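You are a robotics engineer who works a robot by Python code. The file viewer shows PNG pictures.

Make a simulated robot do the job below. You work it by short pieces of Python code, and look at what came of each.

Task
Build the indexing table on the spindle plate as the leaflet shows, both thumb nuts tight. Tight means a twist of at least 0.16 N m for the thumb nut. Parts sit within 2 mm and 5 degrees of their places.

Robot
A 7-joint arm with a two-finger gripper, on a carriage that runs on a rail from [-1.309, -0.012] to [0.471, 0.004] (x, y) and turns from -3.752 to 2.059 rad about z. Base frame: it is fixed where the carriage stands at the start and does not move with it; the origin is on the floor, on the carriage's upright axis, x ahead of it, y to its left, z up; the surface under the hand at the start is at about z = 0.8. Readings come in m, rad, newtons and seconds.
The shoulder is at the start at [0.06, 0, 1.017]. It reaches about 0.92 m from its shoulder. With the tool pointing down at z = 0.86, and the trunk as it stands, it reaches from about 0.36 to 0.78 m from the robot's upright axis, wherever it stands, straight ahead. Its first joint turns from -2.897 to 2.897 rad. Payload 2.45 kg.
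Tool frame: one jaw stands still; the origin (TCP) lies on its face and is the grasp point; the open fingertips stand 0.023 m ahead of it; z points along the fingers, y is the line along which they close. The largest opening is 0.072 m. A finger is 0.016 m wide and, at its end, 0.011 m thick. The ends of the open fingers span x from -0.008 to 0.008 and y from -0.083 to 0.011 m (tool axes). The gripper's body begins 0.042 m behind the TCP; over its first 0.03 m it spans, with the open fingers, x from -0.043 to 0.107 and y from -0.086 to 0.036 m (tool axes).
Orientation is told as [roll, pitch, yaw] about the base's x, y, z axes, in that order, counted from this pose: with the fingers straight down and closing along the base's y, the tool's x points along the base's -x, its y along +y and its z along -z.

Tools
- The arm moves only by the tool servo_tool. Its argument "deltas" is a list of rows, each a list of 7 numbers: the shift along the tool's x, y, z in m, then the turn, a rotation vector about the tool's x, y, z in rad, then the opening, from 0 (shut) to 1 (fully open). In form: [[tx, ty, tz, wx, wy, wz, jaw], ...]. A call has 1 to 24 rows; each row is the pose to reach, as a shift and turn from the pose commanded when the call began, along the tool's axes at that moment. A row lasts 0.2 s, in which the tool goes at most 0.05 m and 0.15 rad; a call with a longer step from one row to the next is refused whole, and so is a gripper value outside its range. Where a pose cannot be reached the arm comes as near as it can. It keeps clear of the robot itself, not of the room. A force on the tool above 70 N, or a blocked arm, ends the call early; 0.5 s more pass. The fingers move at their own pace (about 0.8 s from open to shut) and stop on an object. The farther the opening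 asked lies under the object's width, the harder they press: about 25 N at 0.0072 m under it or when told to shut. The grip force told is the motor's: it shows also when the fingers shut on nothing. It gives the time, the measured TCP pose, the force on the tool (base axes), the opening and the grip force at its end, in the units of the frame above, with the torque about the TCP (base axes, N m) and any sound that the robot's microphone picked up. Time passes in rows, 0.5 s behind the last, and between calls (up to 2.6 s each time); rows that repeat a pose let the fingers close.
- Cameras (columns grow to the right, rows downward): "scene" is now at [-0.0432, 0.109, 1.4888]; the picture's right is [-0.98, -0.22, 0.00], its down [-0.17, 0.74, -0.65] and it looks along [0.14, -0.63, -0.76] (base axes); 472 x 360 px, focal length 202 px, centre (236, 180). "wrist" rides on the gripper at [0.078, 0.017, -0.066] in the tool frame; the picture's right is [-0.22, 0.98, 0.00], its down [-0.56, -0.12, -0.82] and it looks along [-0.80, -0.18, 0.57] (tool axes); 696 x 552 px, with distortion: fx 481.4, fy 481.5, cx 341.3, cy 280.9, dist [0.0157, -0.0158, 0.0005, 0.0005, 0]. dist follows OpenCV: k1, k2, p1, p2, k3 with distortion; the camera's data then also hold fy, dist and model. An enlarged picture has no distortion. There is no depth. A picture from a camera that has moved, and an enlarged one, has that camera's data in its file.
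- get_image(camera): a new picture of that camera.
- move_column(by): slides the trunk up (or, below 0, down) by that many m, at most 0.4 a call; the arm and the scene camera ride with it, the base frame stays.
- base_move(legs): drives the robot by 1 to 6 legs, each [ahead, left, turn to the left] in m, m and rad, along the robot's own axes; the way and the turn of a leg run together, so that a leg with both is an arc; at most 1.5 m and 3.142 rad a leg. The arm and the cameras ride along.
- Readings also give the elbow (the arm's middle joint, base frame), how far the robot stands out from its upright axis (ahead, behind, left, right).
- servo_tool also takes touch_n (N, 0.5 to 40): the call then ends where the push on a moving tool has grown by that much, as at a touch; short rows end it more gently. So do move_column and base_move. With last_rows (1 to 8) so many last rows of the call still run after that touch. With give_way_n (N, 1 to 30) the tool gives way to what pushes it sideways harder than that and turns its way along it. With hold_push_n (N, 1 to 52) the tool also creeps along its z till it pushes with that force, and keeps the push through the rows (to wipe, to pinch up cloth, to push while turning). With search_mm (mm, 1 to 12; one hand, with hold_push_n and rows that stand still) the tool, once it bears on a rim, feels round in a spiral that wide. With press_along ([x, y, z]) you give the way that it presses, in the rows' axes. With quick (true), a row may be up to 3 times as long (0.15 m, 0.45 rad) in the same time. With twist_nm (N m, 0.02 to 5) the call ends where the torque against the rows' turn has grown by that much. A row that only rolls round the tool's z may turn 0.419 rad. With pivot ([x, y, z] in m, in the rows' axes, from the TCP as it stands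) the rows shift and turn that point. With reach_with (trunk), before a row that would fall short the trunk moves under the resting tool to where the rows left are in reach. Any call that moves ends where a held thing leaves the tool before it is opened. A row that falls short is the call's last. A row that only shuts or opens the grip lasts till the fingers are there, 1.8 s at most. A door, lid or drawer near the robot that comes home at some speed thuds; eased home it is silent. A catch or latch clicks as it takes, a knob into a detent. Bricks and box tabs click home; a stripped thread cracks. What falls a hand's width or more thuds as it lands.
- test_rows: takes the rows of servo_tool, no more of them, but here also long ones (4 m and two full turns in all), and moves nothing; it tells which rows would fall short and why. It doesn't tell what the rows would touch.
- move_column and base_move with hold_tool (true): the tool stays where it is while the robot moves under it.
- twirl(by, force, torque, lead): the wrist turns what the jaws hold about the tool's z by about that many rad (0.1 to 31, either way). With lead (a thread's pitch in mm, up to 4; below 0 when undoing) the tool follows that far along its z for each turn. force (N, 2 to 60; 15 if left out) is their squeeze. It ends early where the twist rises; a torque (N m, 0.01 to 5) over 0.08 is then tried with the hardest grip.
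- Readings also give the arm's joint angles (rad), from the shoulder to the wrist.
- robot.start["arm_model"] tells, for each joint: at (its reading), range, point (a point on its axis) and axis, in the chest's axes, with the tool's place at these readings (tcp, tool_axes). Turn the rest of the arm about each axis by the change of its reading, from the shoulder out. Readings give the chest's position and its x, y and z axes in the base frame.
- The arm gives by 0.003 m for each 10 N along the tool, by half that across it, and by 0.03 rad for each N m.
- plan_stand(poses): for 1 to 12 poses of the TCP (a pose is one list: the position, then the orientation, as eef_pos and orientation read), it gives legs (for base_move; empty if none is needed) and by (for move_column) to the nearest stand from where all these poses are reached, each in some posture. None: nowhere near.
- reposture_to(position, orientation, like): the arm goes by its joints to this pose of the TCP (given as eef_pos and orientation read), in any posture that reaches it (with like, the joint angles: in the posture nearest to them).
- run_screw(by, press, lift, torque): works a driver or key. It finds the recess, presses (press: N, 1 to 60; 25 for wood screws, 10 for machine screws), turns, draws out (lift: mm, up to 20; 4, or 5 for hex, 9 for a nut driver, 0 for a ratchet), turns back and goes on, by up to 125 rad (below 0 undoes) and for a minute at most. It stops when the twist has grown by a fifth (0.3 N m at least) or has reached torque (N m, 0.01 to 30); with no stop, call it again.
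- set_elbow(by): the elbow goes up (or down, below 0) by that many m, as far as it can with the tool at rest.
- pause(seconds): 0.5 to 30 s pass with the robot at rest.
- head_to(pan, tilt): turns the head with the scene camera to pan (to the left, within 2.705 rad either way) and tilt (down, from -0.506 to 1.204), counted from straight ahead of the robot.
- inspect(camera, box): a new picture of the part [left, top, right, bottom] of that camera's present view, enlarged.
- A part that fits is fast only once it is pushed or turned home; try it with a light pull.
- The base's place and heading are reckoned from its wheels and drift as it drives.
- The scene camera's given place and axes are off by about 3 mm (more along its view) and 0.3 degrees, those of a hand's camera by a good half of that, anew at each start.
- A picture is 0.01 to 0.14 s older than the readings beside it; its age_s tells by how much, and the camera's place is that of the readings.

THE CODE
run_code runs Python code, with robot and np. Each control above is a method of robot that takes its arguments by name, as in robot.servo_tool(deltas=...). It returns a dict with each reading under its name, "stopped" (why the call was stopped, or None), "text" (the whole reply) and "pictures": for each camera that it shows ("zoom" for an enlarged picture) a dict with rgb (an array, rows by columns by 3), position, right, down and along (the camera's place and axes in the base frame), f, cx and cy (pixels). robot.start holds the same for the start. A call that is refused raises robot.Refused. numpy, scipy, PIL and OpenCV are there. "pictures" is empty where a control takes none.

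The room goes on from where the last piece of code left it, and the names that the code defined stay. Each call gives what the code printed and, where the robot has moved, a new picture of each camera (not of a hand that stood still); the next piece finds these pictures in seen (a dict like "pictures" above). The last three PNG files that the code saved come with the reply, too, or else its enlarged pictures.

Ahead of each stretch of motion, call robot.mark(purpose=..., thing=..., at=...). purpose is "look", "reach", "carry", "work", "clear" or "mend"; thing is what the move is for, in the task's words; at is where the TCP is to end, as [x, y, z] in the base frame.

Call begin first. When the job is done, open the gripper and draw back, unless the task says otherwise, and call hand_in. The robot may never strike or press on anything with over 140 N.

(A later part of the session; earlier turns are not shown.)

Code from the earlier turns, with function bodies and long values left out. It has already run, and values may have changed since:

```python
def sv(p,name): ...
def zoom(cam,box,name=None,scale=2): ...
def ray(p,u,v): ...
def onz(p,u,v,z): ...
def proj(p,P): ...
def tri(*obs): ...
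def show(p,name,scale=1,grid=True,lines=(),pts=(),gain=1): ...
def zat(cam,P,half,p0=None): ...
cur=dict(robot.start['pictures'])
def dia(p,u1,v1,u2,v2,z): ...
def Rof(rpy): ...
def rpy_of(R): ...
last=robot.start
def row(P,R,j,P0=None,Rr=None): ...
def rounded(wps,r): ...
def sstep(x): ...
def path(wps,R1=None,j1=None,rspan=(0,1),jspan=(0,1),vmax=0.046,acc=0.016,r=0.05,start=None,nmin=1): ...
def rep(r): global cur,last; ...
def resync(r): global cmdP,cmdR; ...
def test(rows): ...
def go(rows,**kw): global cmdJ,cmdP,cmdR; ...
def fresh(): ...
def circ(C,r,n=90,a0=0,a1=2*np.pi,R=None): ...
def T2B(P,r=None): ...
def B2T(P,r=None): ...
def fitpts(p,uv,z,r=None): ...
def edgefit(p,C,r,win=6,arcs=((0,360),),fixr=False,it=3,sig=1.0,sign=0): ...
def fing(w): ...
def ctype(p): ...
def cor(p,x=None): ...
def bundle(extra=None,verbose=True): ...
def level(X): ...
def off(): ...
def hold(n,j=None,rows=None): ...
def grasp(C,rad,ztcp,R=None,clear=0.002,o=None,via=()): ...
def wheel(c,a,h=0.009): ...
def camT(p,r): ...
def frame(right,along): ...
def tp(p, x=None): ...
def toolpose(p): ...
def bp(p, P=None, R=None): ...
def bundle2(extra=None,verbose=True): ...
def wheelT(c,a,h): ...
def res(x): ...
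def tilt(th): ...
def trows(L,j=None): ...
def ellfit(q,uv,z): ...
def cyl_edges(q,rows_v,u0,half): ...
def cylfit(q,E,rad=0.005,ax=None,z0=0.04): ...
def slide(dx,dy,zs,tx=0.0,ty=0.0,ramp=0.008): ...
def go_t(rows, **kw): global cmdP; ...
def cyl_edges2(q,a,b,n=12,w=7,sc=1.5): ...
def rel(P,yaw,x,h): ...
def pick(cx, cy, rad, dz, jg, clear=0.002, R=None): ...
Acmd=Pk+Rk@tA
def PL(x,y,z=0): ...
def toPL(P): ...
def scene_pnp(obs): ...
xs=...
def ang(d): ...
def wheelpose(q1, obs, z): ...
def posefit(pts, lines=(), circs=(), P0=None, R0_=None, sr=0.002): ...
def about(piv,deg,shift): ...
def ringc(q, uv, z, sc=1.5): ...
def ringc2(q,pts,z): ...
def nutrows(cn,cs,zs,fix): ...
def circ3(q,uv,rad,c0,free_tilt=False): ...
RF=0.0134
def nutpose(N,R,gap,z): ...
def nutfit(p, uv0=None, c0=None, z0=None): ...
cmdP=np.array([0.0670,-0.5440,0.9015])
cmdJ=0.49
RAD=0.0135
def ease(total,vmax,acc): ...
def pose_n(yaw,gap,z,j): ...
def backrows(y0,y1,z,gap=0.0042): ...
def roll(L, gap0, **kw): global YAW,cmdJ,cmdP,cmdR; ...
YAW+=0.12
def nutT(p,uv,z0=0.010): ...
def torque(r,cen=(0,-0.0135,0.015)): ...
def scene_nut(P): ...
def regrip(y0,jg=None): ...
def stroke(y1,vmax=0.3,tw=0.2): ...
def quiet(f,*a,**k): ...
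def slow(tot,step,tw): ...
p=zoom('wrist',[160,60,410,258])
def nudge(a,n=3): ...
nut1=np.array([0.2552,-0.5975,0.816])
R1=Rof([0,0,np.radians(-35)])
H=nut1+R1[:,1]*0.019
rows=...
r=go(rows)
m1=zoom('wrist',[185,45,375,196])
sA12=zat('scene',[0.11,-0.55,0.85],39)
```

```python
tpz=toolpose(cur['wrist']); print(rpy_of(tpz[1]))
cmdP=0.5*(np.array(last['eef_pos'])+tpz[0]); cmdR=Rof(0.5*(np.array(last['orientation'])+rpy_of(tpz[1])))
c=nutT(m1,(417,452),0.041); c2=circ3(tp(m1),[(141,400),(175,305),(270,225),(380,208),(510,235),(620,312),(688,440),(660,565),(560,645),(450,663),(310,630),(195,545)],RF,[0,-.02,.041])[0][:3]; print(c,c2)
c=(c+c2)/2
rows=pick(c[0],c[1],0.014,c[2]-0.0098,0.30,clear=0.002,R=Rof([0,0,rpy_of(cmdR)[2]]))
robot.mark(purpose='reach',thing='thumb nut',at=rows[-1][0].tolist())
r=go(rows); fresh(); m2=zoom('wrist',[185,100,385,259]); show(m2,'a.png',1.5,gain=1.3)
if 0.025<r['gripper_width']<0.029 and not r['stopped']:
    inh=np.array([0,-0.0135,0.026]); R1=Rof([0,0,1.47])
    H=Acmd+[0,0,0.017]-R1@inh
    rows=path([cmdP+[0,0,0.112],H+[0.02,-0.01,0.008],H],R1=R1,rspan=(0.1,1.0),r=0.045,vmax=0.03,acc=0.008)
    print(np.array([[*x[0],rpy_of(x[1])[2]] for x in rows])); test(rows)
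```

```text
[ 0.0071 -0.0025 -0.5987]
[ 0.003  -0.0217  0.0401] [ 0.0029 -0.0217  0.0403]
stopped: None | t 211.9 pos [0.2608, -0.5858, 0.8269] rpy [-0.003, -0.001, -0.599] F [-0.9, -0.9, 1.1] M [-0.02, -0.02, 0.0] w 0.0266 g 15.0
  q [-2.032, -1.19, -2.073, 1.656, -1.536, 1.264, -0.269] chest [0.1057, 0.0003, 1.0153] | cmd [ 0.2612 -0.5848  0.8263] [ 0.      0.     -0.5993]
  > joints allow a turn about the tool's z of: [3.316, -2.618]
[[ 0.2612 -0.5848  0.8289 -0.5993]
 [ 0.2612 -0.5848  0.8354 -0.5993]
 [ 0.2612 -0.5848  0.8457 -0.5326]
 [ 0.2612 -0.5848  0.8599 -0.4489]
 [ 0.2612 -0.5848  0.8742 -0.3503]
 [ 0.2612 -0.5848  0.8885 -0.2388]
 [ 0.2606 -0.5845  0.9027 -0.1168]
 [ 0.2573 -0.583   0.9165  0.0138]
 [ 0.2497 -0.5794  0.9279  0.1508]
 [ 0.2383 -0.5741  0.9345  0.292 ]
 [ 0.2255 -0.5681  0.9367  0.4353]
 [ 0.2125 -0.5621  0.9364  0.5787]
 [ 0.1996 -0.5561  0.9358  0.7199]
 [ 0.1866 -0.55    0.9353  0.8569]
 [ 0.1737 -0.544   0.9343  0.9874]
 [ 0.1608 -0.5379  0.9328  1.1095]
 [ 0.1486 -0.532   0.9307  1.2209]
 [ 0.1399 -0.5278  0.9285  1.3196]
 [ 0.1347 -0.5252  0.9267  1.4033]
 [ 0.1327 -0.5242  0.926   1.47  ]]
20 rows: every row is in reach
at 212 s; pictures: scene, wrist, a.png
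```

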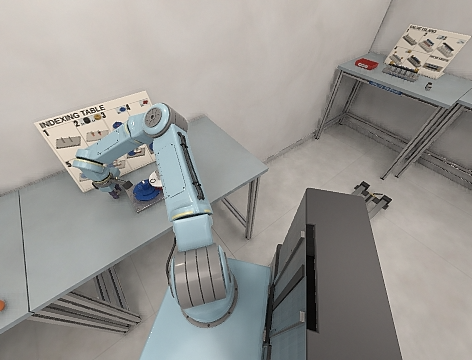

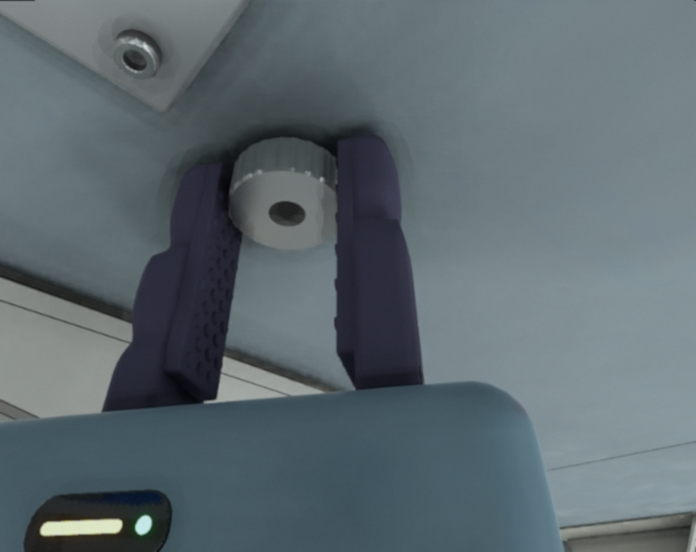

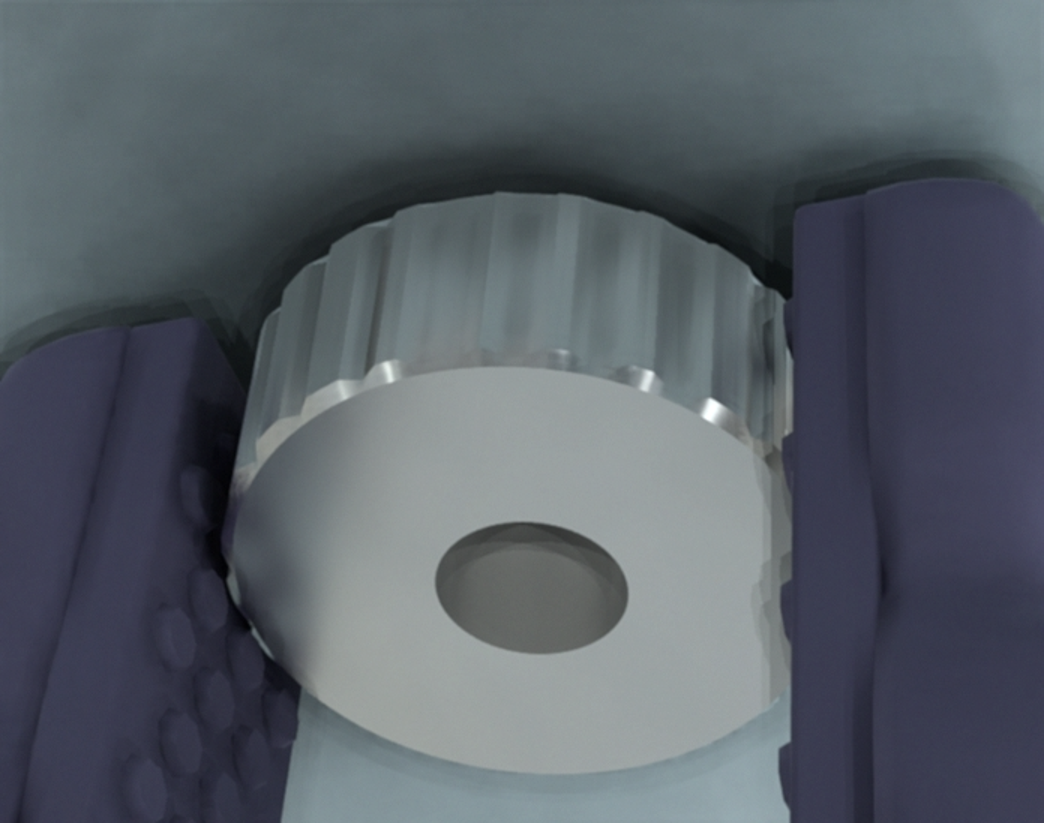

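```python
robot.mark(purpose='carry',thing='thumb nut',at=[H[0],H[1],0.903])
r=go(rows); fresh(); print(toolpose(cur['wrist'])[0],rpy_of(toolpose(cur['wrist'])[1]))
m3=zoom('wrist',[195,20,385,171]); show(m3,'a.png',1.5,gain=1.3)
m4=zoom('wrist',[185,100,385,259]); print(nutT(m4,(531,587)))
sA13=zat('scene',[0.11,-0.54,0.86],39); show(sA13,'b.png',2)
```

```text
stopped: None | t 216.4 pos [0.132, -0.5231, 0.927] rpy [-0.003, 0.004, 1.467] F [-0.2, -0.1, -0.5] M [0.02, 0.03, 0.03] w 0.0266 g 14.5
  q [-1.614, -1.011, -1.855, 1.915, -1.48, 1.358, -2.515] chest [0.1057, 0.0004, 1.0153] | cmd [ 0.1327 -0.5242  0.926 ] [0.   0.   1.47]
  > joints allow a turn about the tool's z of: [5.76, -0.349]
[ 0.1318 -0.5227  0.9265] [-0.0012  0.0026  1.4688]
[-0.0005 -0.0134  0.0104]
at 216 s; pictures: scene, wrist, a.png, b.png
```

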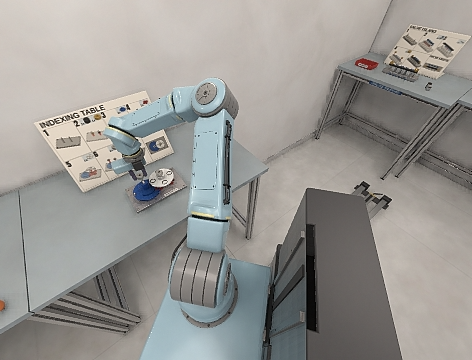

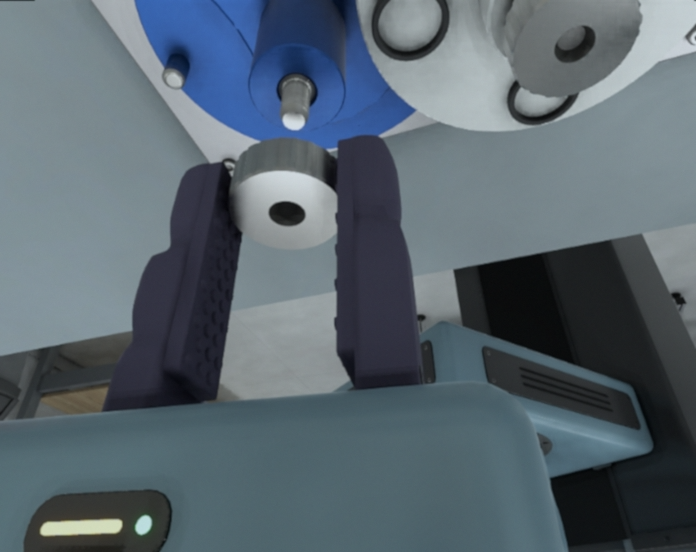

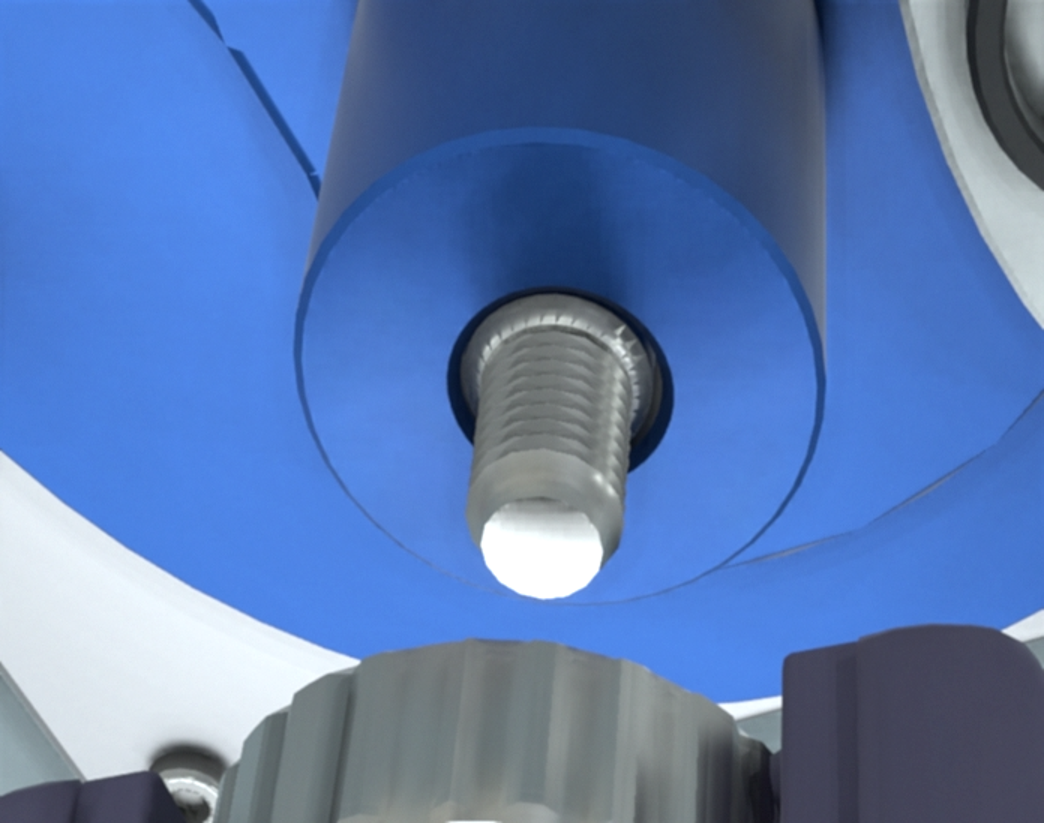

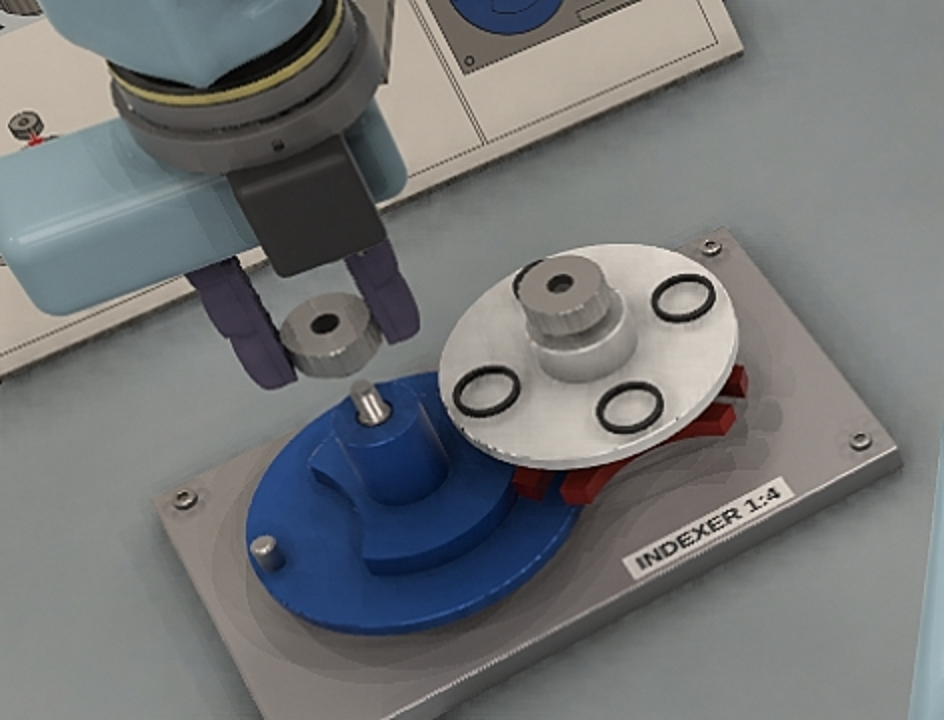

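```python
q=tp(m3)
for z in (0.043,0.044,0.045):
    print('tip',z,ellfit(q,[(481,545),(497,510),(540,497),(585,513),(603,552),(587,586),(545,599),(500,584)],z)[:2],'hub',ellfit(q,[(294,345),(325,235),(420,152),(545,127),(680,162),(780,250),(826,385),(790,500),(700,578),(590,604),(380,525),(315,440)],z+0.0145)[:2])
hb=circ3(q,[(294,345),(325,235),(420,152),(545,127),(680,162),(780,250),(826,385),(790,500),(700,578),(590,604),(380,525),(315,440)],0.014,[0,-.0135,.058])[0]; print(hb)
P,R=posefit([(m3,Acmd,542,548),(cur['wrist'],PL(.0845,0,.027),173*1.5,79*1.5),(cur['wrist'],PL(-.035,0,.075),574.5*1.5,43.5*1.5)]); cs=(Acmd-P)@R; print(cs,rpy_of(R))
```

```text
tip 0.043 (array([ 0.0014, -0.0131,  0.043 ]), np.float64(0.0030476544579689123)) hub (array([ 0.0009, -0.0131,  0.0575]), np.float64(0.014054818104676502))
tip 0.044 (array([ 0.0007, -0.0134,  0.044 ]), np.float64(0.0030750233580493108)) hub (array([ 0.0003, -0.0133,  0.0585]), np.float64(0.014166610076256863))
tip 0.045 (array([-0.    , -0.0137,  0.045 ]), np.float64(0.0031023917881302173)) hub (array([-0.0003, -0.0136,  0.0595]), np.float64(0.014278402283317032))
[ 0.0012 -0.013   0.0571  0.      0.    ]
pose fit [ 0.0007  0.0015 -0.0002  0.0001 -0.0005  0.0003] [ 0.4  1.  -0.2  0.  -0.3  0.1  0.5 -0.1 -0.3  0.2 -0.3 -0. ]
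[ 0.0016 -0.013   0.0428] [-0.0005 -0.0001  1.4703]
at 216 s; pictures: none, as the robot has not moved
```

```python
rows=nutrows((0.0,-0.0133),(0.0013,-0.0131),[0.004,0.009,0.0135,0.017,0.0195,0.0215,0.0228,0.024,0.0252,0.0264],[0,0,0])
robot.mark(purpose='carry',thing='thumb nut',at=[*rows[-1][0][:2],0.903])
r=go_t(rows,touch_n=4); fresh(); print(toolpose(cur['wrist'])[0],cmdP)
m5=zoom('wrist',[160,60,410,258]); show(m5,'a.png',1.5,gain=1.2)
```

```text
stopped: stopped in row 6: the force on the tool changed by as much as was asked; the commanded pose now lies on the row's line, as far along as the tool got | t 218.1 pos [0.1325, -0.525, 0.9076] rpy [-0.003, 0.004, 1.465] F [0.5, 0.1, -0.3] M [-0.01, 0.02, 0.04] w 0.0266 g 15.0
  q [-1.623, -1.044, -1.873, 1.92, -1.517, 1.344, -2.485] chest [0.1054, 0.0006, 1.0154] | cmd [ 0.1325 -0.525   0.9076] [0.   0.   1.47]
  > joints allow a turn about the tool's z of: [5.76, -0.524]
  > stopped in row 6: the force on the tool changed by as much as was asked; the commanded pose now lies on the row's line, as far along as the tool got
[ 0.1312 -0.5238  0.9083] [ 0.1324 -0.5255  0.9066]
at 218 s; pictures: scene, wrist, a.png
```

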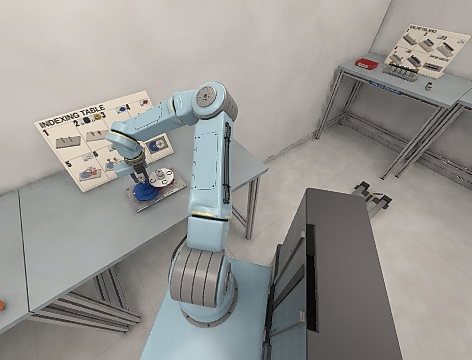

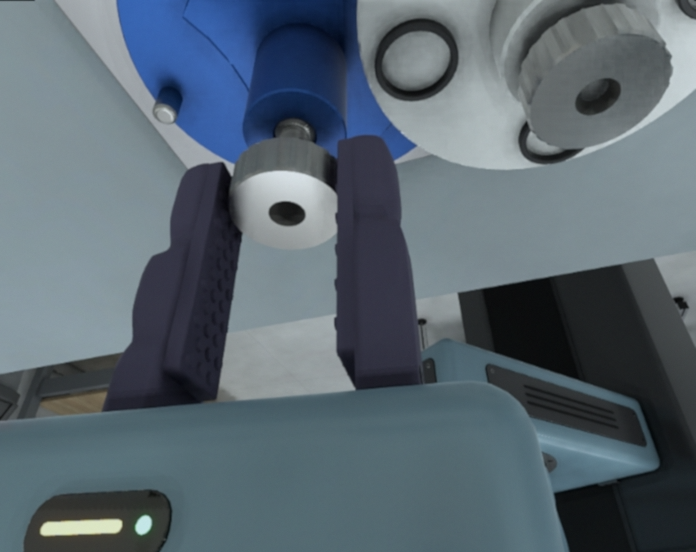

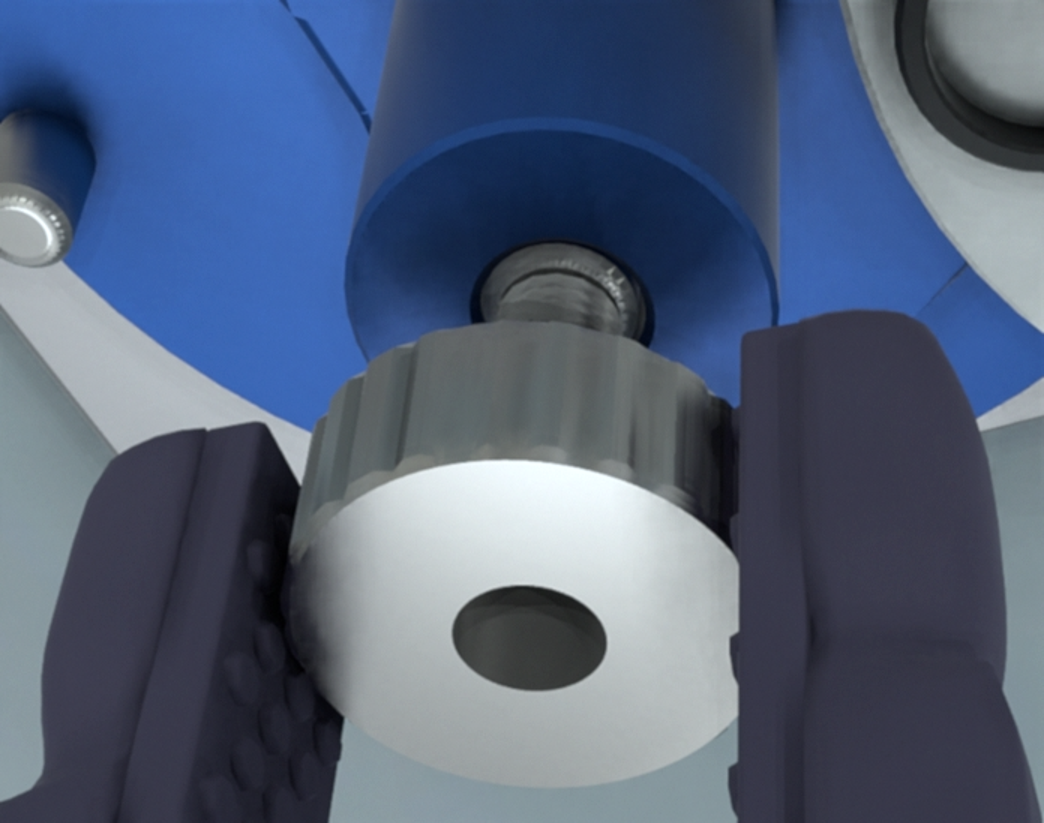

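```python
q=tp(m5)
hb=[(346,285),(365,210),(430,148),(545,116),(660,145),(735,200),(779,295),(362,355)]
print(circ3(q,hb,0.014,[0,-.0135,.04]))
for z in (0.037,0.038,0.039,0.040): print(z,ellfit(q,hb,z)[:2],ellfit(q,[(479,303),(495,268),(530,247),(560,243),(605,255),(635,283),(645,320)],z-0.0003)[:2])
print('nut',nutT(m5,(529,637)),circ3(q,[(300,560),(345,505),(420,470),(510,460),(620,477),(720,545),(700,746),(560,787),(430,770),(345,718)],RF,[0,-.0135,.01]))
P,R=posefit([(m5,PL(.0845,0,.027),22,232),(cur['wrist'],PL(-.035,0,.075),598*1.5,96*1.5)],circs=[(m5,PL(.035,0,.0575),0.014,hb)],P0=cmdP+[0.0007,0.0015,0]); print((Acmd-P)@R)
```

```text
(array([-0.0001, -0.0129,  0.0386,  0.    ,  0.    ]), np.float64(0.14257439334738714))
0.037 (array([ 0.0011, -0.0125,  0.037 ]), np.float64(0.013795229959067505)) (array([ 0.0013, -0.0125,  0.0367]), np.float64(0.0052642697372136445))
0.038 (array([ 0.0004, -0.0127,  0.038 ]), np.float64(0.013926331525164213)) (array([ 0.0006, -0.0127,  0.0377]), np.float64(0.005314414852713006))
0.039 (array([-0.0004, -0.013 ,  0.039 ]), np.float64(0.014057428165821048)) (array([-0.0002, -0.013 ,  0.0387]), np.float64(0.005364556583517024))
0.04 (array([-0.0011, -0.0133,  0.04  ]), np.float64(0.014188528846669527)) (array([-0.0009, -0.0133,  0.0397]), np.float64(0.005414698006350156))
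nut [-0.0007 -0.0135  0.0105] (array([-0.    , -0.0134,  0.01  ,  0.    ,  0.    ]), np.float64(0.2218197689573282))
pose fit [ 0.0002 -0.0003  0.0005  0.0001 -0.0003 -0.0051] [ 0.1 -0.2  0.4  0.  -0.1 -1.  -0.5  1.1 -0.2  1.1 -0.2 -0.2 -0.6  0.2 -0.8 -0.4 -0.2  0.6]
[-0.     -0.0129  0.0242]
at 218 s; pictures: none, as the robot has not moved
```

```python
rows=nutrows((-0.0002,-0.0134),(0.0,-0.0128),[0.0002,0.0014,0.0026,0.0038,0.005,0.0061,0.0072,0.0083],[0,0,0])
r=go_t(rows,touch_n=5); fresh(); print(toolpose(cur['wrist'])[0],cmdP)
m6=zoom('wrist',[160,60,410,258]); show(m6,'a.png',1.5,gain=1.2)
```

```text
stopped: None | t 219.9 pos [0.1326, -0.5269, 0.9027] rpy [-0.003, 0.002, 1.465] F [-0.2, -0.3, 2.8] M [0.04, 0.02, 0.0] w 0.0266 g 15.0
  q [-1.628, -1.054, -1.883, 1.92, -1.525, 1.337, -2.478] chest [0.1054, 0.0007, 1.0155] | cmd [ 0.1318 -0.5256  0.8983] [0.   0.   1.47]
  > joints allow a turn about the tool's z of: [5.76, -0.524]
[ 0.1314 -0.5259  0.9018] [ 0.1318 -0.5256  0.8983]
at 220 s; pictures: scene, wrist, a.png
```

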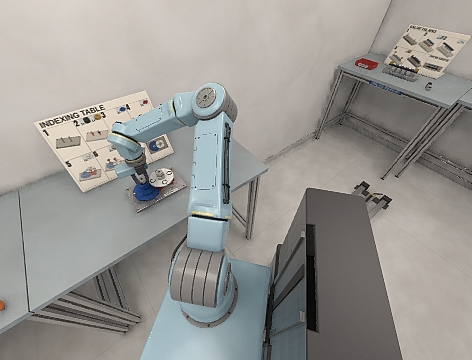

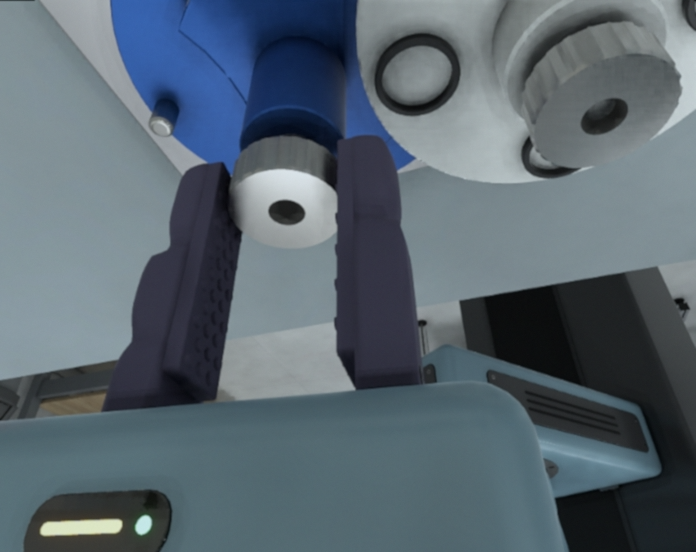

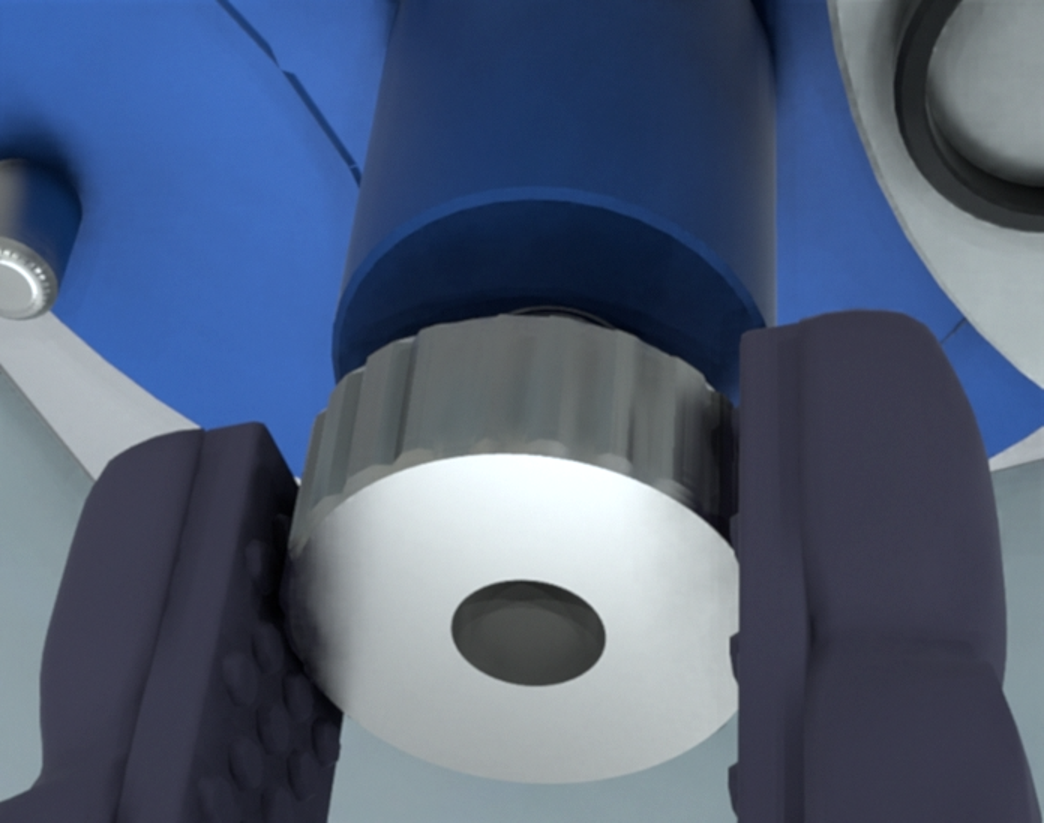

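```python
cmdP[2]=0.9012; YAW=1.47; NB=cmdP+cmdR@np.array([0,-RAD,0.015]); Y0=1.5; Y1=1.5-5.15
robot.mark(purpose='work',thing='thumb nut',at=[*cmdP[:2],0.895])
r=quiet(stroke,Y1); print(r['joint angles'])
fresh(); m7=zoom('wrist',[160,60,410,258]); show(m7,'a.png',1.5,gain=1.2); print(nutT(m7,(527,632)))
sN=zat('scene',[0.13,-0.53,0.87],39); show(sN,'b.png',2)
```

```text
stroke t 224.3 stop None z 0.9015 yaw 2.633 F [1.0, 1.9, 1.0] tq 0.049 w 0.0266 15.0 []
[-1.723, -0.953, -2.042, 1.873, -1.354, 1.196, 2.602]
[-0.0005 -0.0135  0.0107]
at 224 s; pictures: scene, wrist, a.png, b.png
```

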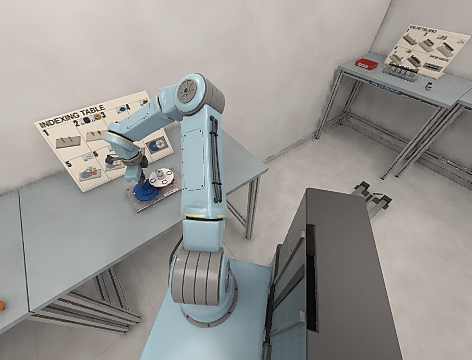

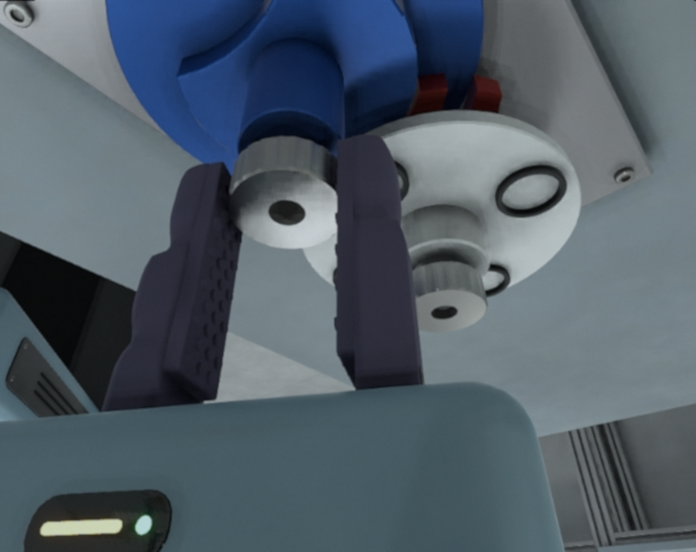

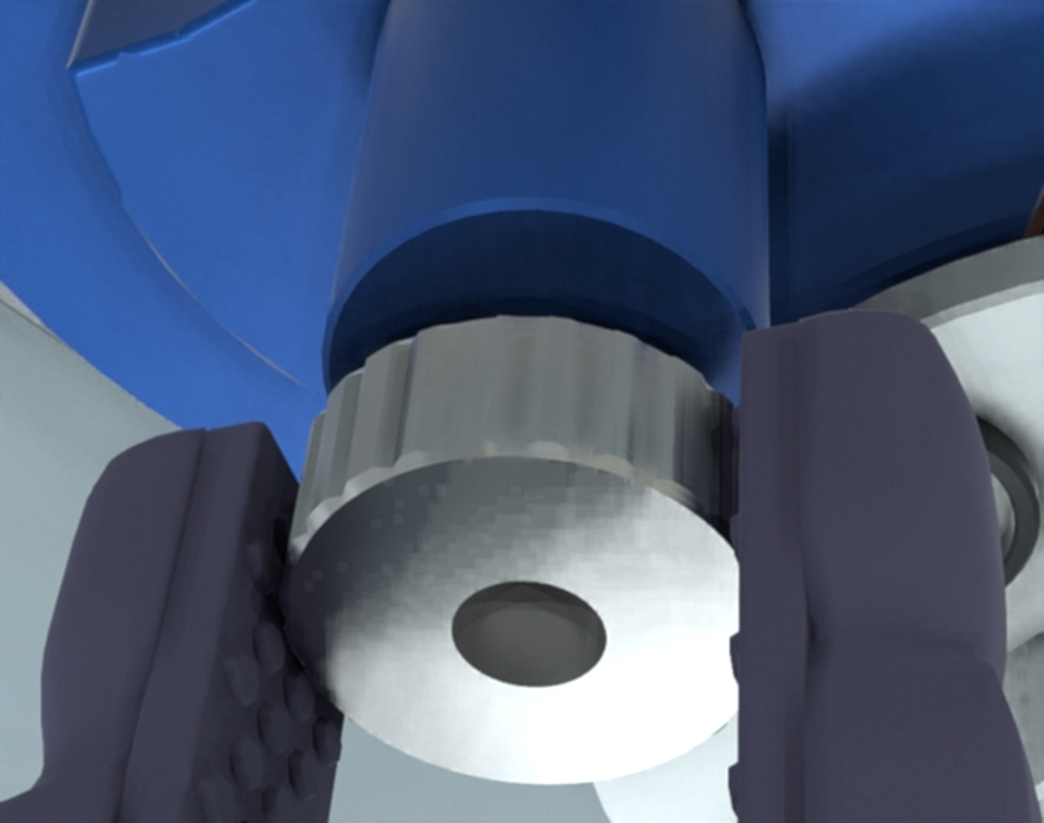

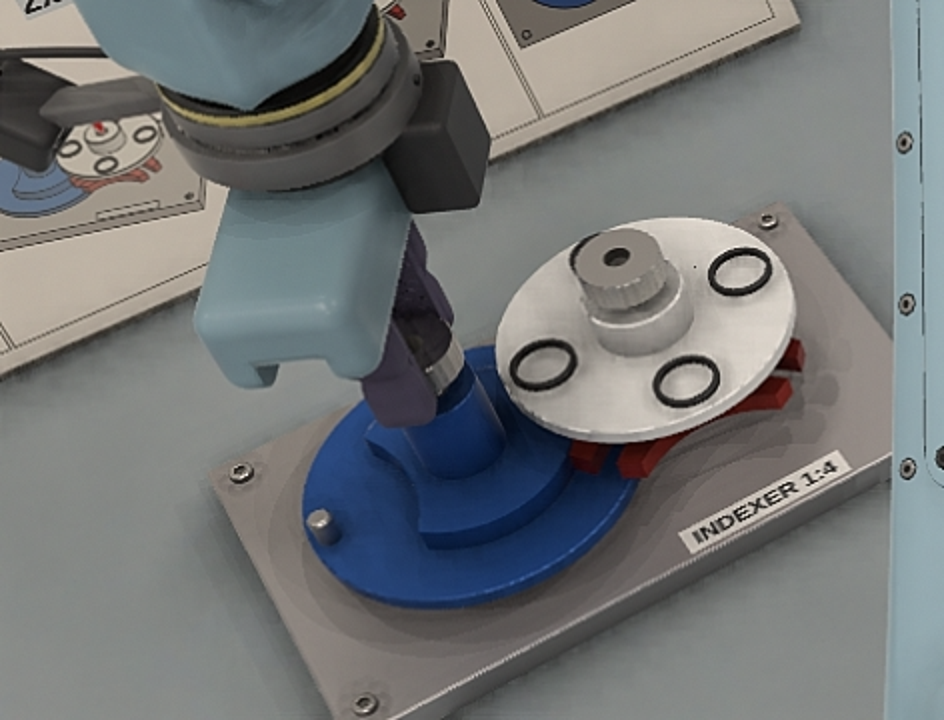

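```python
def gapA(p,c):
    q=tp(p); best=None
    img=np.asarray(p['rgb']).astype(float)
    return None
robot.mark(purpose='work',thing='thumb nut',at=[*cmdP[:2],0.896])
for k in range(3):
    r=quiet(regrip,Y0)
    if r['stopped'] or np.linalg.norm(r['contact_force'])>10: break
    r=quiet(stroke,Y1,0.3,0.16)
    fresh(); p=zoom('wrist',[160,60,410,258]); c=nutT(p,(527,635)); print('   nut in hand',c)
    if r['stopped'] or np.linalg.norm(r['contact_force'])>10 or c[2]<0.008: break
show(p,'a.png',1.5,gain=1.1); m8=p
sN=zat('scene',[0.13,-0.53,0.87],39); show(sN,'b.png',2)
```

```text
regrip t 228.5 stop None z 0.9001 yaw 1.499 F [-0.2, -2.8, -0.7] tq 0.018 w 0.0266 15.1 []
stroke t 232.9 stop None z 0.8998 yaw 2.632 F [1.8, 0.5, 0.5] tq -0.022 w 0.0266 14.2 []
   nut in hand [-0.001  -0.0135  0.0097]
regrip t 237.2 stop None z 0.9 yaw 1.5 F [1.8, 0.4, -1.0] tq 0.003 w 0.0273 14.6 []
stroke t 242.0 stop None z 0.8991 yaw 2.624 F [1.1, 1.7, 0.1] tq 0.042 w 0.0269 13.9 []
   nut in hand [-0.0001 -0.0135  0.0095]
regrip t 246.2 stop None z 0.897 yaw 1.498 F [0.5, 0.8, 0.1] tq -0.051 w 0.0269 14.7 []
stroke t 250.6 stop None z 0.8982 yaw 2.626 F [1.3, 1.4, 2.5] tq 0.036 w 0.0269 14.5 []
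   nut in hand [-0.0005 -0.0135  0.0102]
at 251 s; pictures: scene, wrist, a.png, b.png
```

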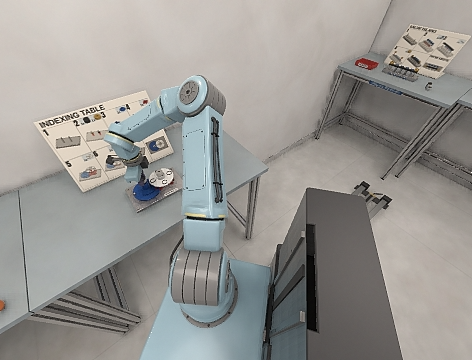

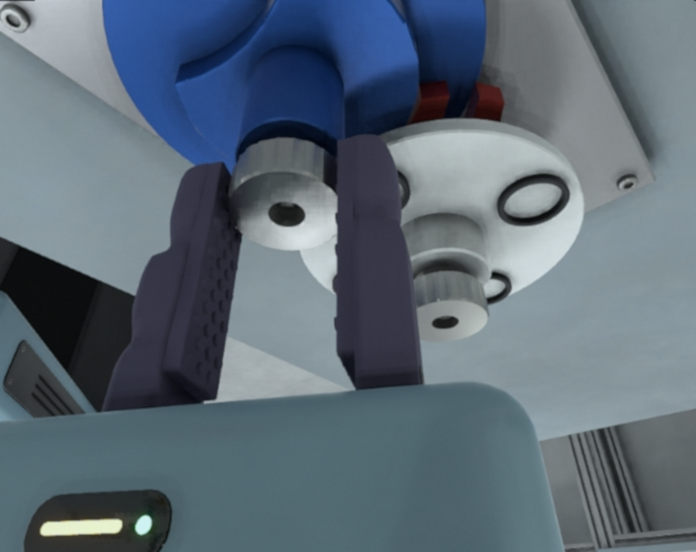

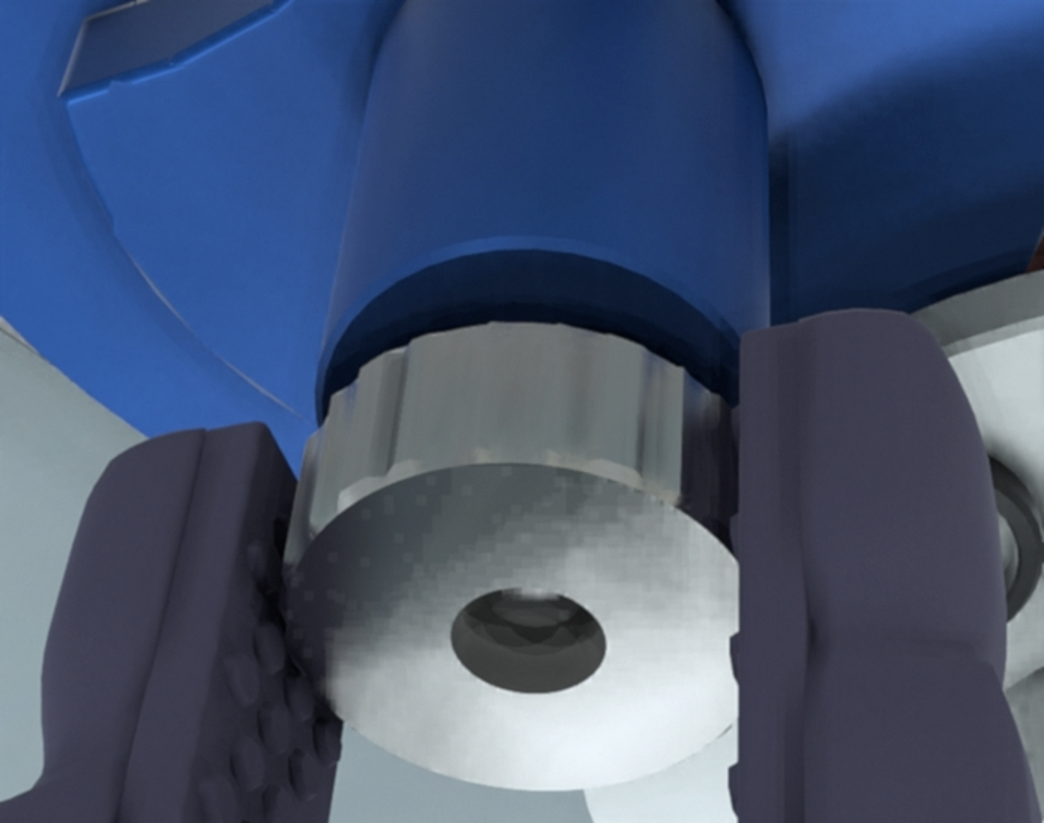

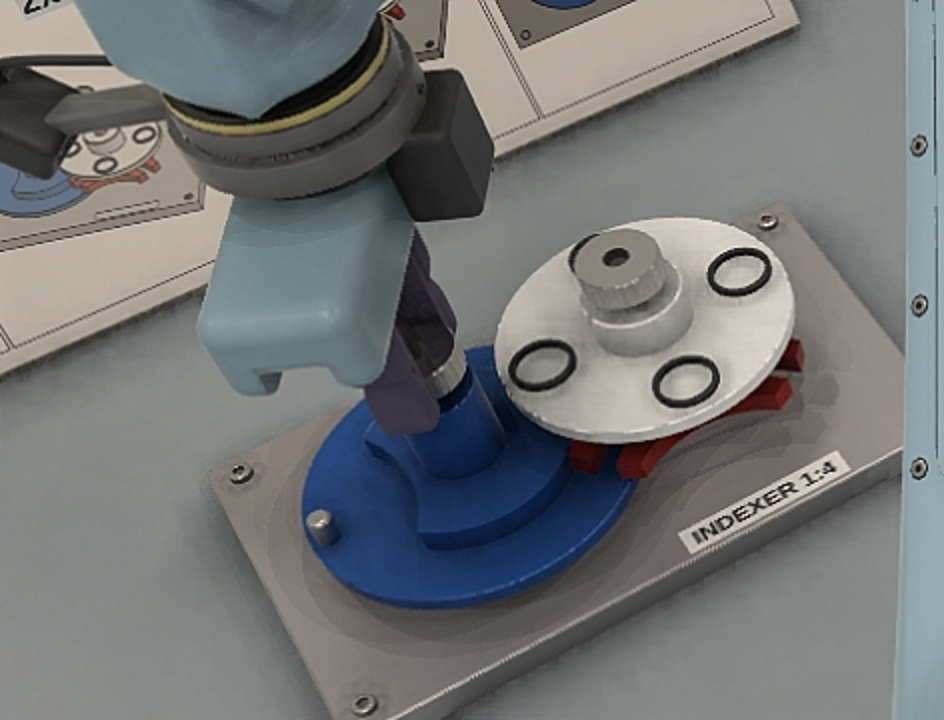

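```python
robot.mark(purpose='work',thing='thumb nut',at=[*cmdP[:2],0.8955])
for k in range(2):
    r=quiet(regrip,Y0)
    if r['stopped'] or np.linalg.norm(r['contact_force'])>10: break
    r=quiet(stroke,Y1,0.3,0.14)
    fresh(); p=zoom('wrist',[160,60,410,258]); show(p,'ab'[k]+'.png',1.5,gain=1.1)
    if r['stopped'] or np.linalg.norm(r['contact_force'])>10 or abs(torque(r))>0.09: break
m9=p; print(YAW,r['joint angles'])
```

```text
regrip t 254.7 stop None z 0.8978 yaw 1.496 F [1.4, 0.0, -0.3] tq -0.011 w 0.0271 11.6 []
stroke t 258.8 stop stopped in row 19: the torque grew by the amount asked; the commanded pose is now the measured one z 0.8982 yaw -3.002 F [-0.2, 0.4, 0.1] tq -0.152 w 0.0267 14.7 []
-3.002 [-1.719, -0.998, -2.0, 1.873, -1.419, 1.236, 1.986]
at 259 s; pictures: scene, wrist, a.png
```

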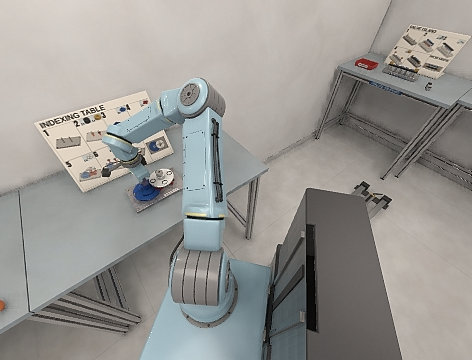

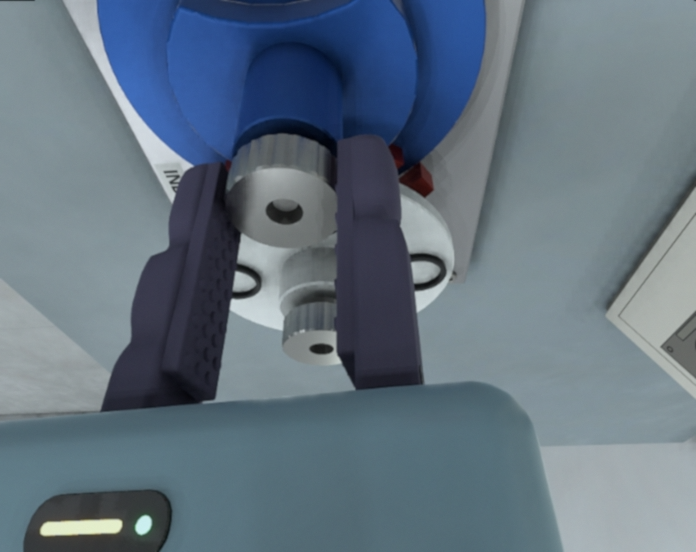

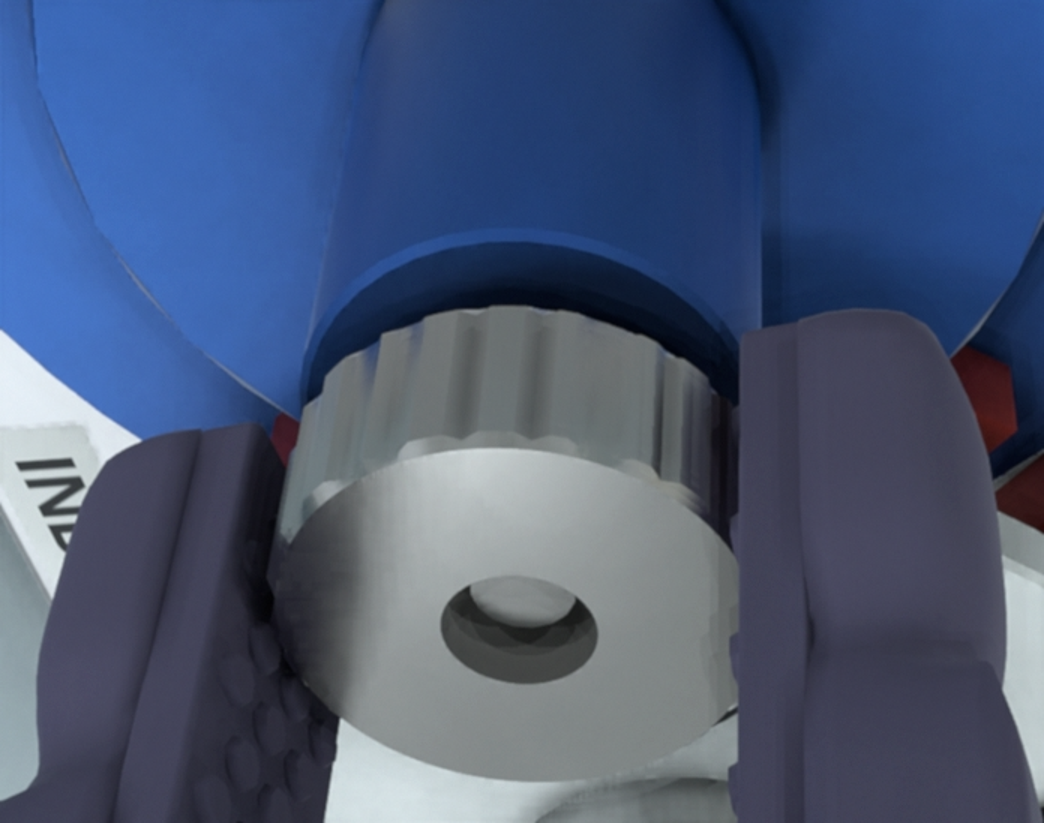

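```python
robot.mark(purpose='work',thing='thumb nut',at=[*cmdP[:2],0.8975])
r=quiet(roll,[(0.012,0,0,0.0),(0.025,0,0,0.0),(0.037,0,0,0.0)]+[(0.037,0,0,0.0)]*3,0); print(r['moment'])
for k in range(5):
    if torque(r)>0.215: break
    r=quiet(nudge,0.02 if torque(r)>0.13 else 0.05,1); print(r['moment'])
```

```text
roll t 260.0 stop None z 0.8982 yaw -3.023 F [-0.3, -0.3, 0.4] tq 0.175 w 0.0267 24.1 []
[0.03, 0.0, 0.18]
nudge t 260.9 stop None z 0.8982 yaw -3.044 F [-0.2, 0.0, 1.0] tq 0.217 w 0.0267 24.4 []
[0.03, -0.03, 0.22]
at 261 s; pictures: scene, wrist
```

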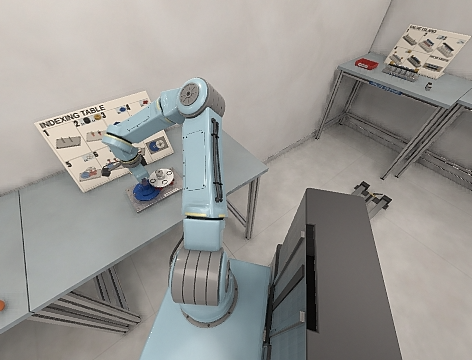

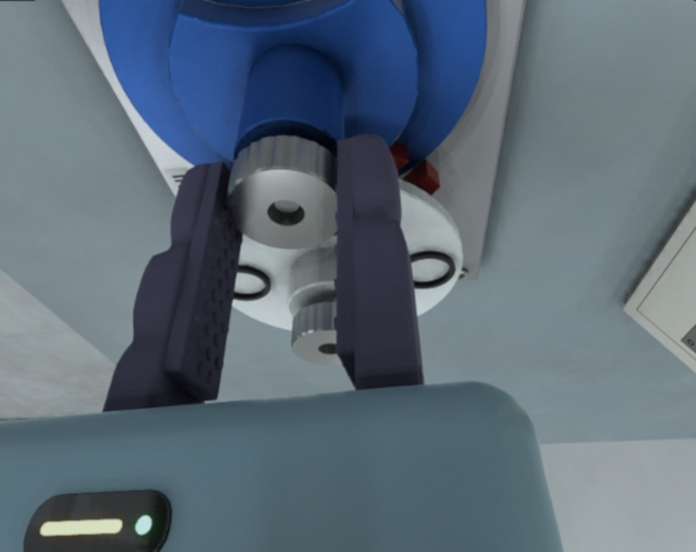

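```python
r=quiet(nudge,0.02,1); print(r['moment'])
```

```text
nudge t 261.8 stop None z 0.8968 yaw -3.063 F [0.4, 2.4, 0.4] tq 0.228 w 0.0267 24.1 []
[0.03, 0.03, 0.22]
at 262 s; pictures: scene, wrist
```

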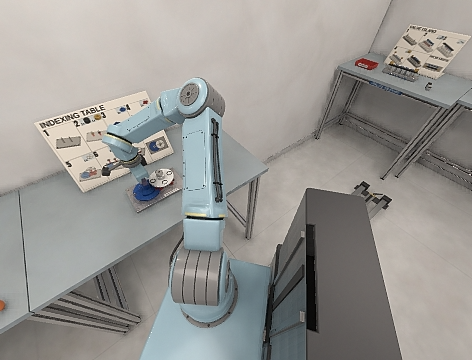

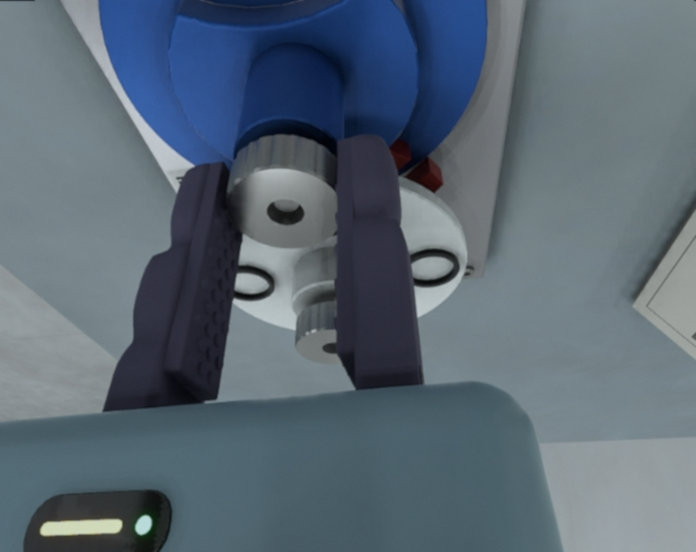

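```python
cmdP[2]=0.8975
rows=trows([(0,0.0003,0,0.46),(0,0.003,0,0.55)])
E_=rows[-1][0]+[0.0,0.06,0.16]
rows+=path([rows[-1][0]+[0,0,0.09],E_],start=rows[-1],j1=1.0,jspan=(0.45,0.95),acc=0.012,r=0.04)
test(rows)
robot.mark(purpose='clear',thing='thumb nut',at=E_.tolist())
r=go(rows); fresh()
sF=zat('scene',[0.11,-0.53,0.85],39); qs=cor(sF,xs)
show(qs,'a.png',2)
show(qs,'b.png',2,lines=[circ(PL(.035,0,0.0155),0.056),circ(PL(.035+.0495,0,0.026),0.004),circ(PL(-.035,0,0.043),0.0493),circ(PL(-.035,0,.075),.0134),circ(PL(.035,0,.075),.0134)]+[circ(PL(-.035+.0357*np.cos(a),.0357*np.sin(a),.044),.01) for a in np.arange(4)*np.pi/2])
sG=zoom('scene',[0,90,290,311]); show(sG,'c.png',2)
```

```text
10 rows: every row is in reach
stopped: None | t 264.5 pos [0.1452, -0.4815, 1.0567] rpy [0.006, 0.001, -3.074] F [-0.6, -0.4, -0.5] M [-0.03, -0.02, -0.01] w 0.0717 g 0.1
  q [-1.494, -0.707, -1.714, 1.909, -1.171, 1.445, 1.838] chest [0.1054, 0.0007, 1.0178] | cmd [ 0.1462 -0.4835  1.0575] [ 0.     0.    -3.079]
  > joints allow a turn about the tool's z of: [1.571, -4.887]
at 265 s; pictures: scene, wrist, a.png, b.png, c.png
```

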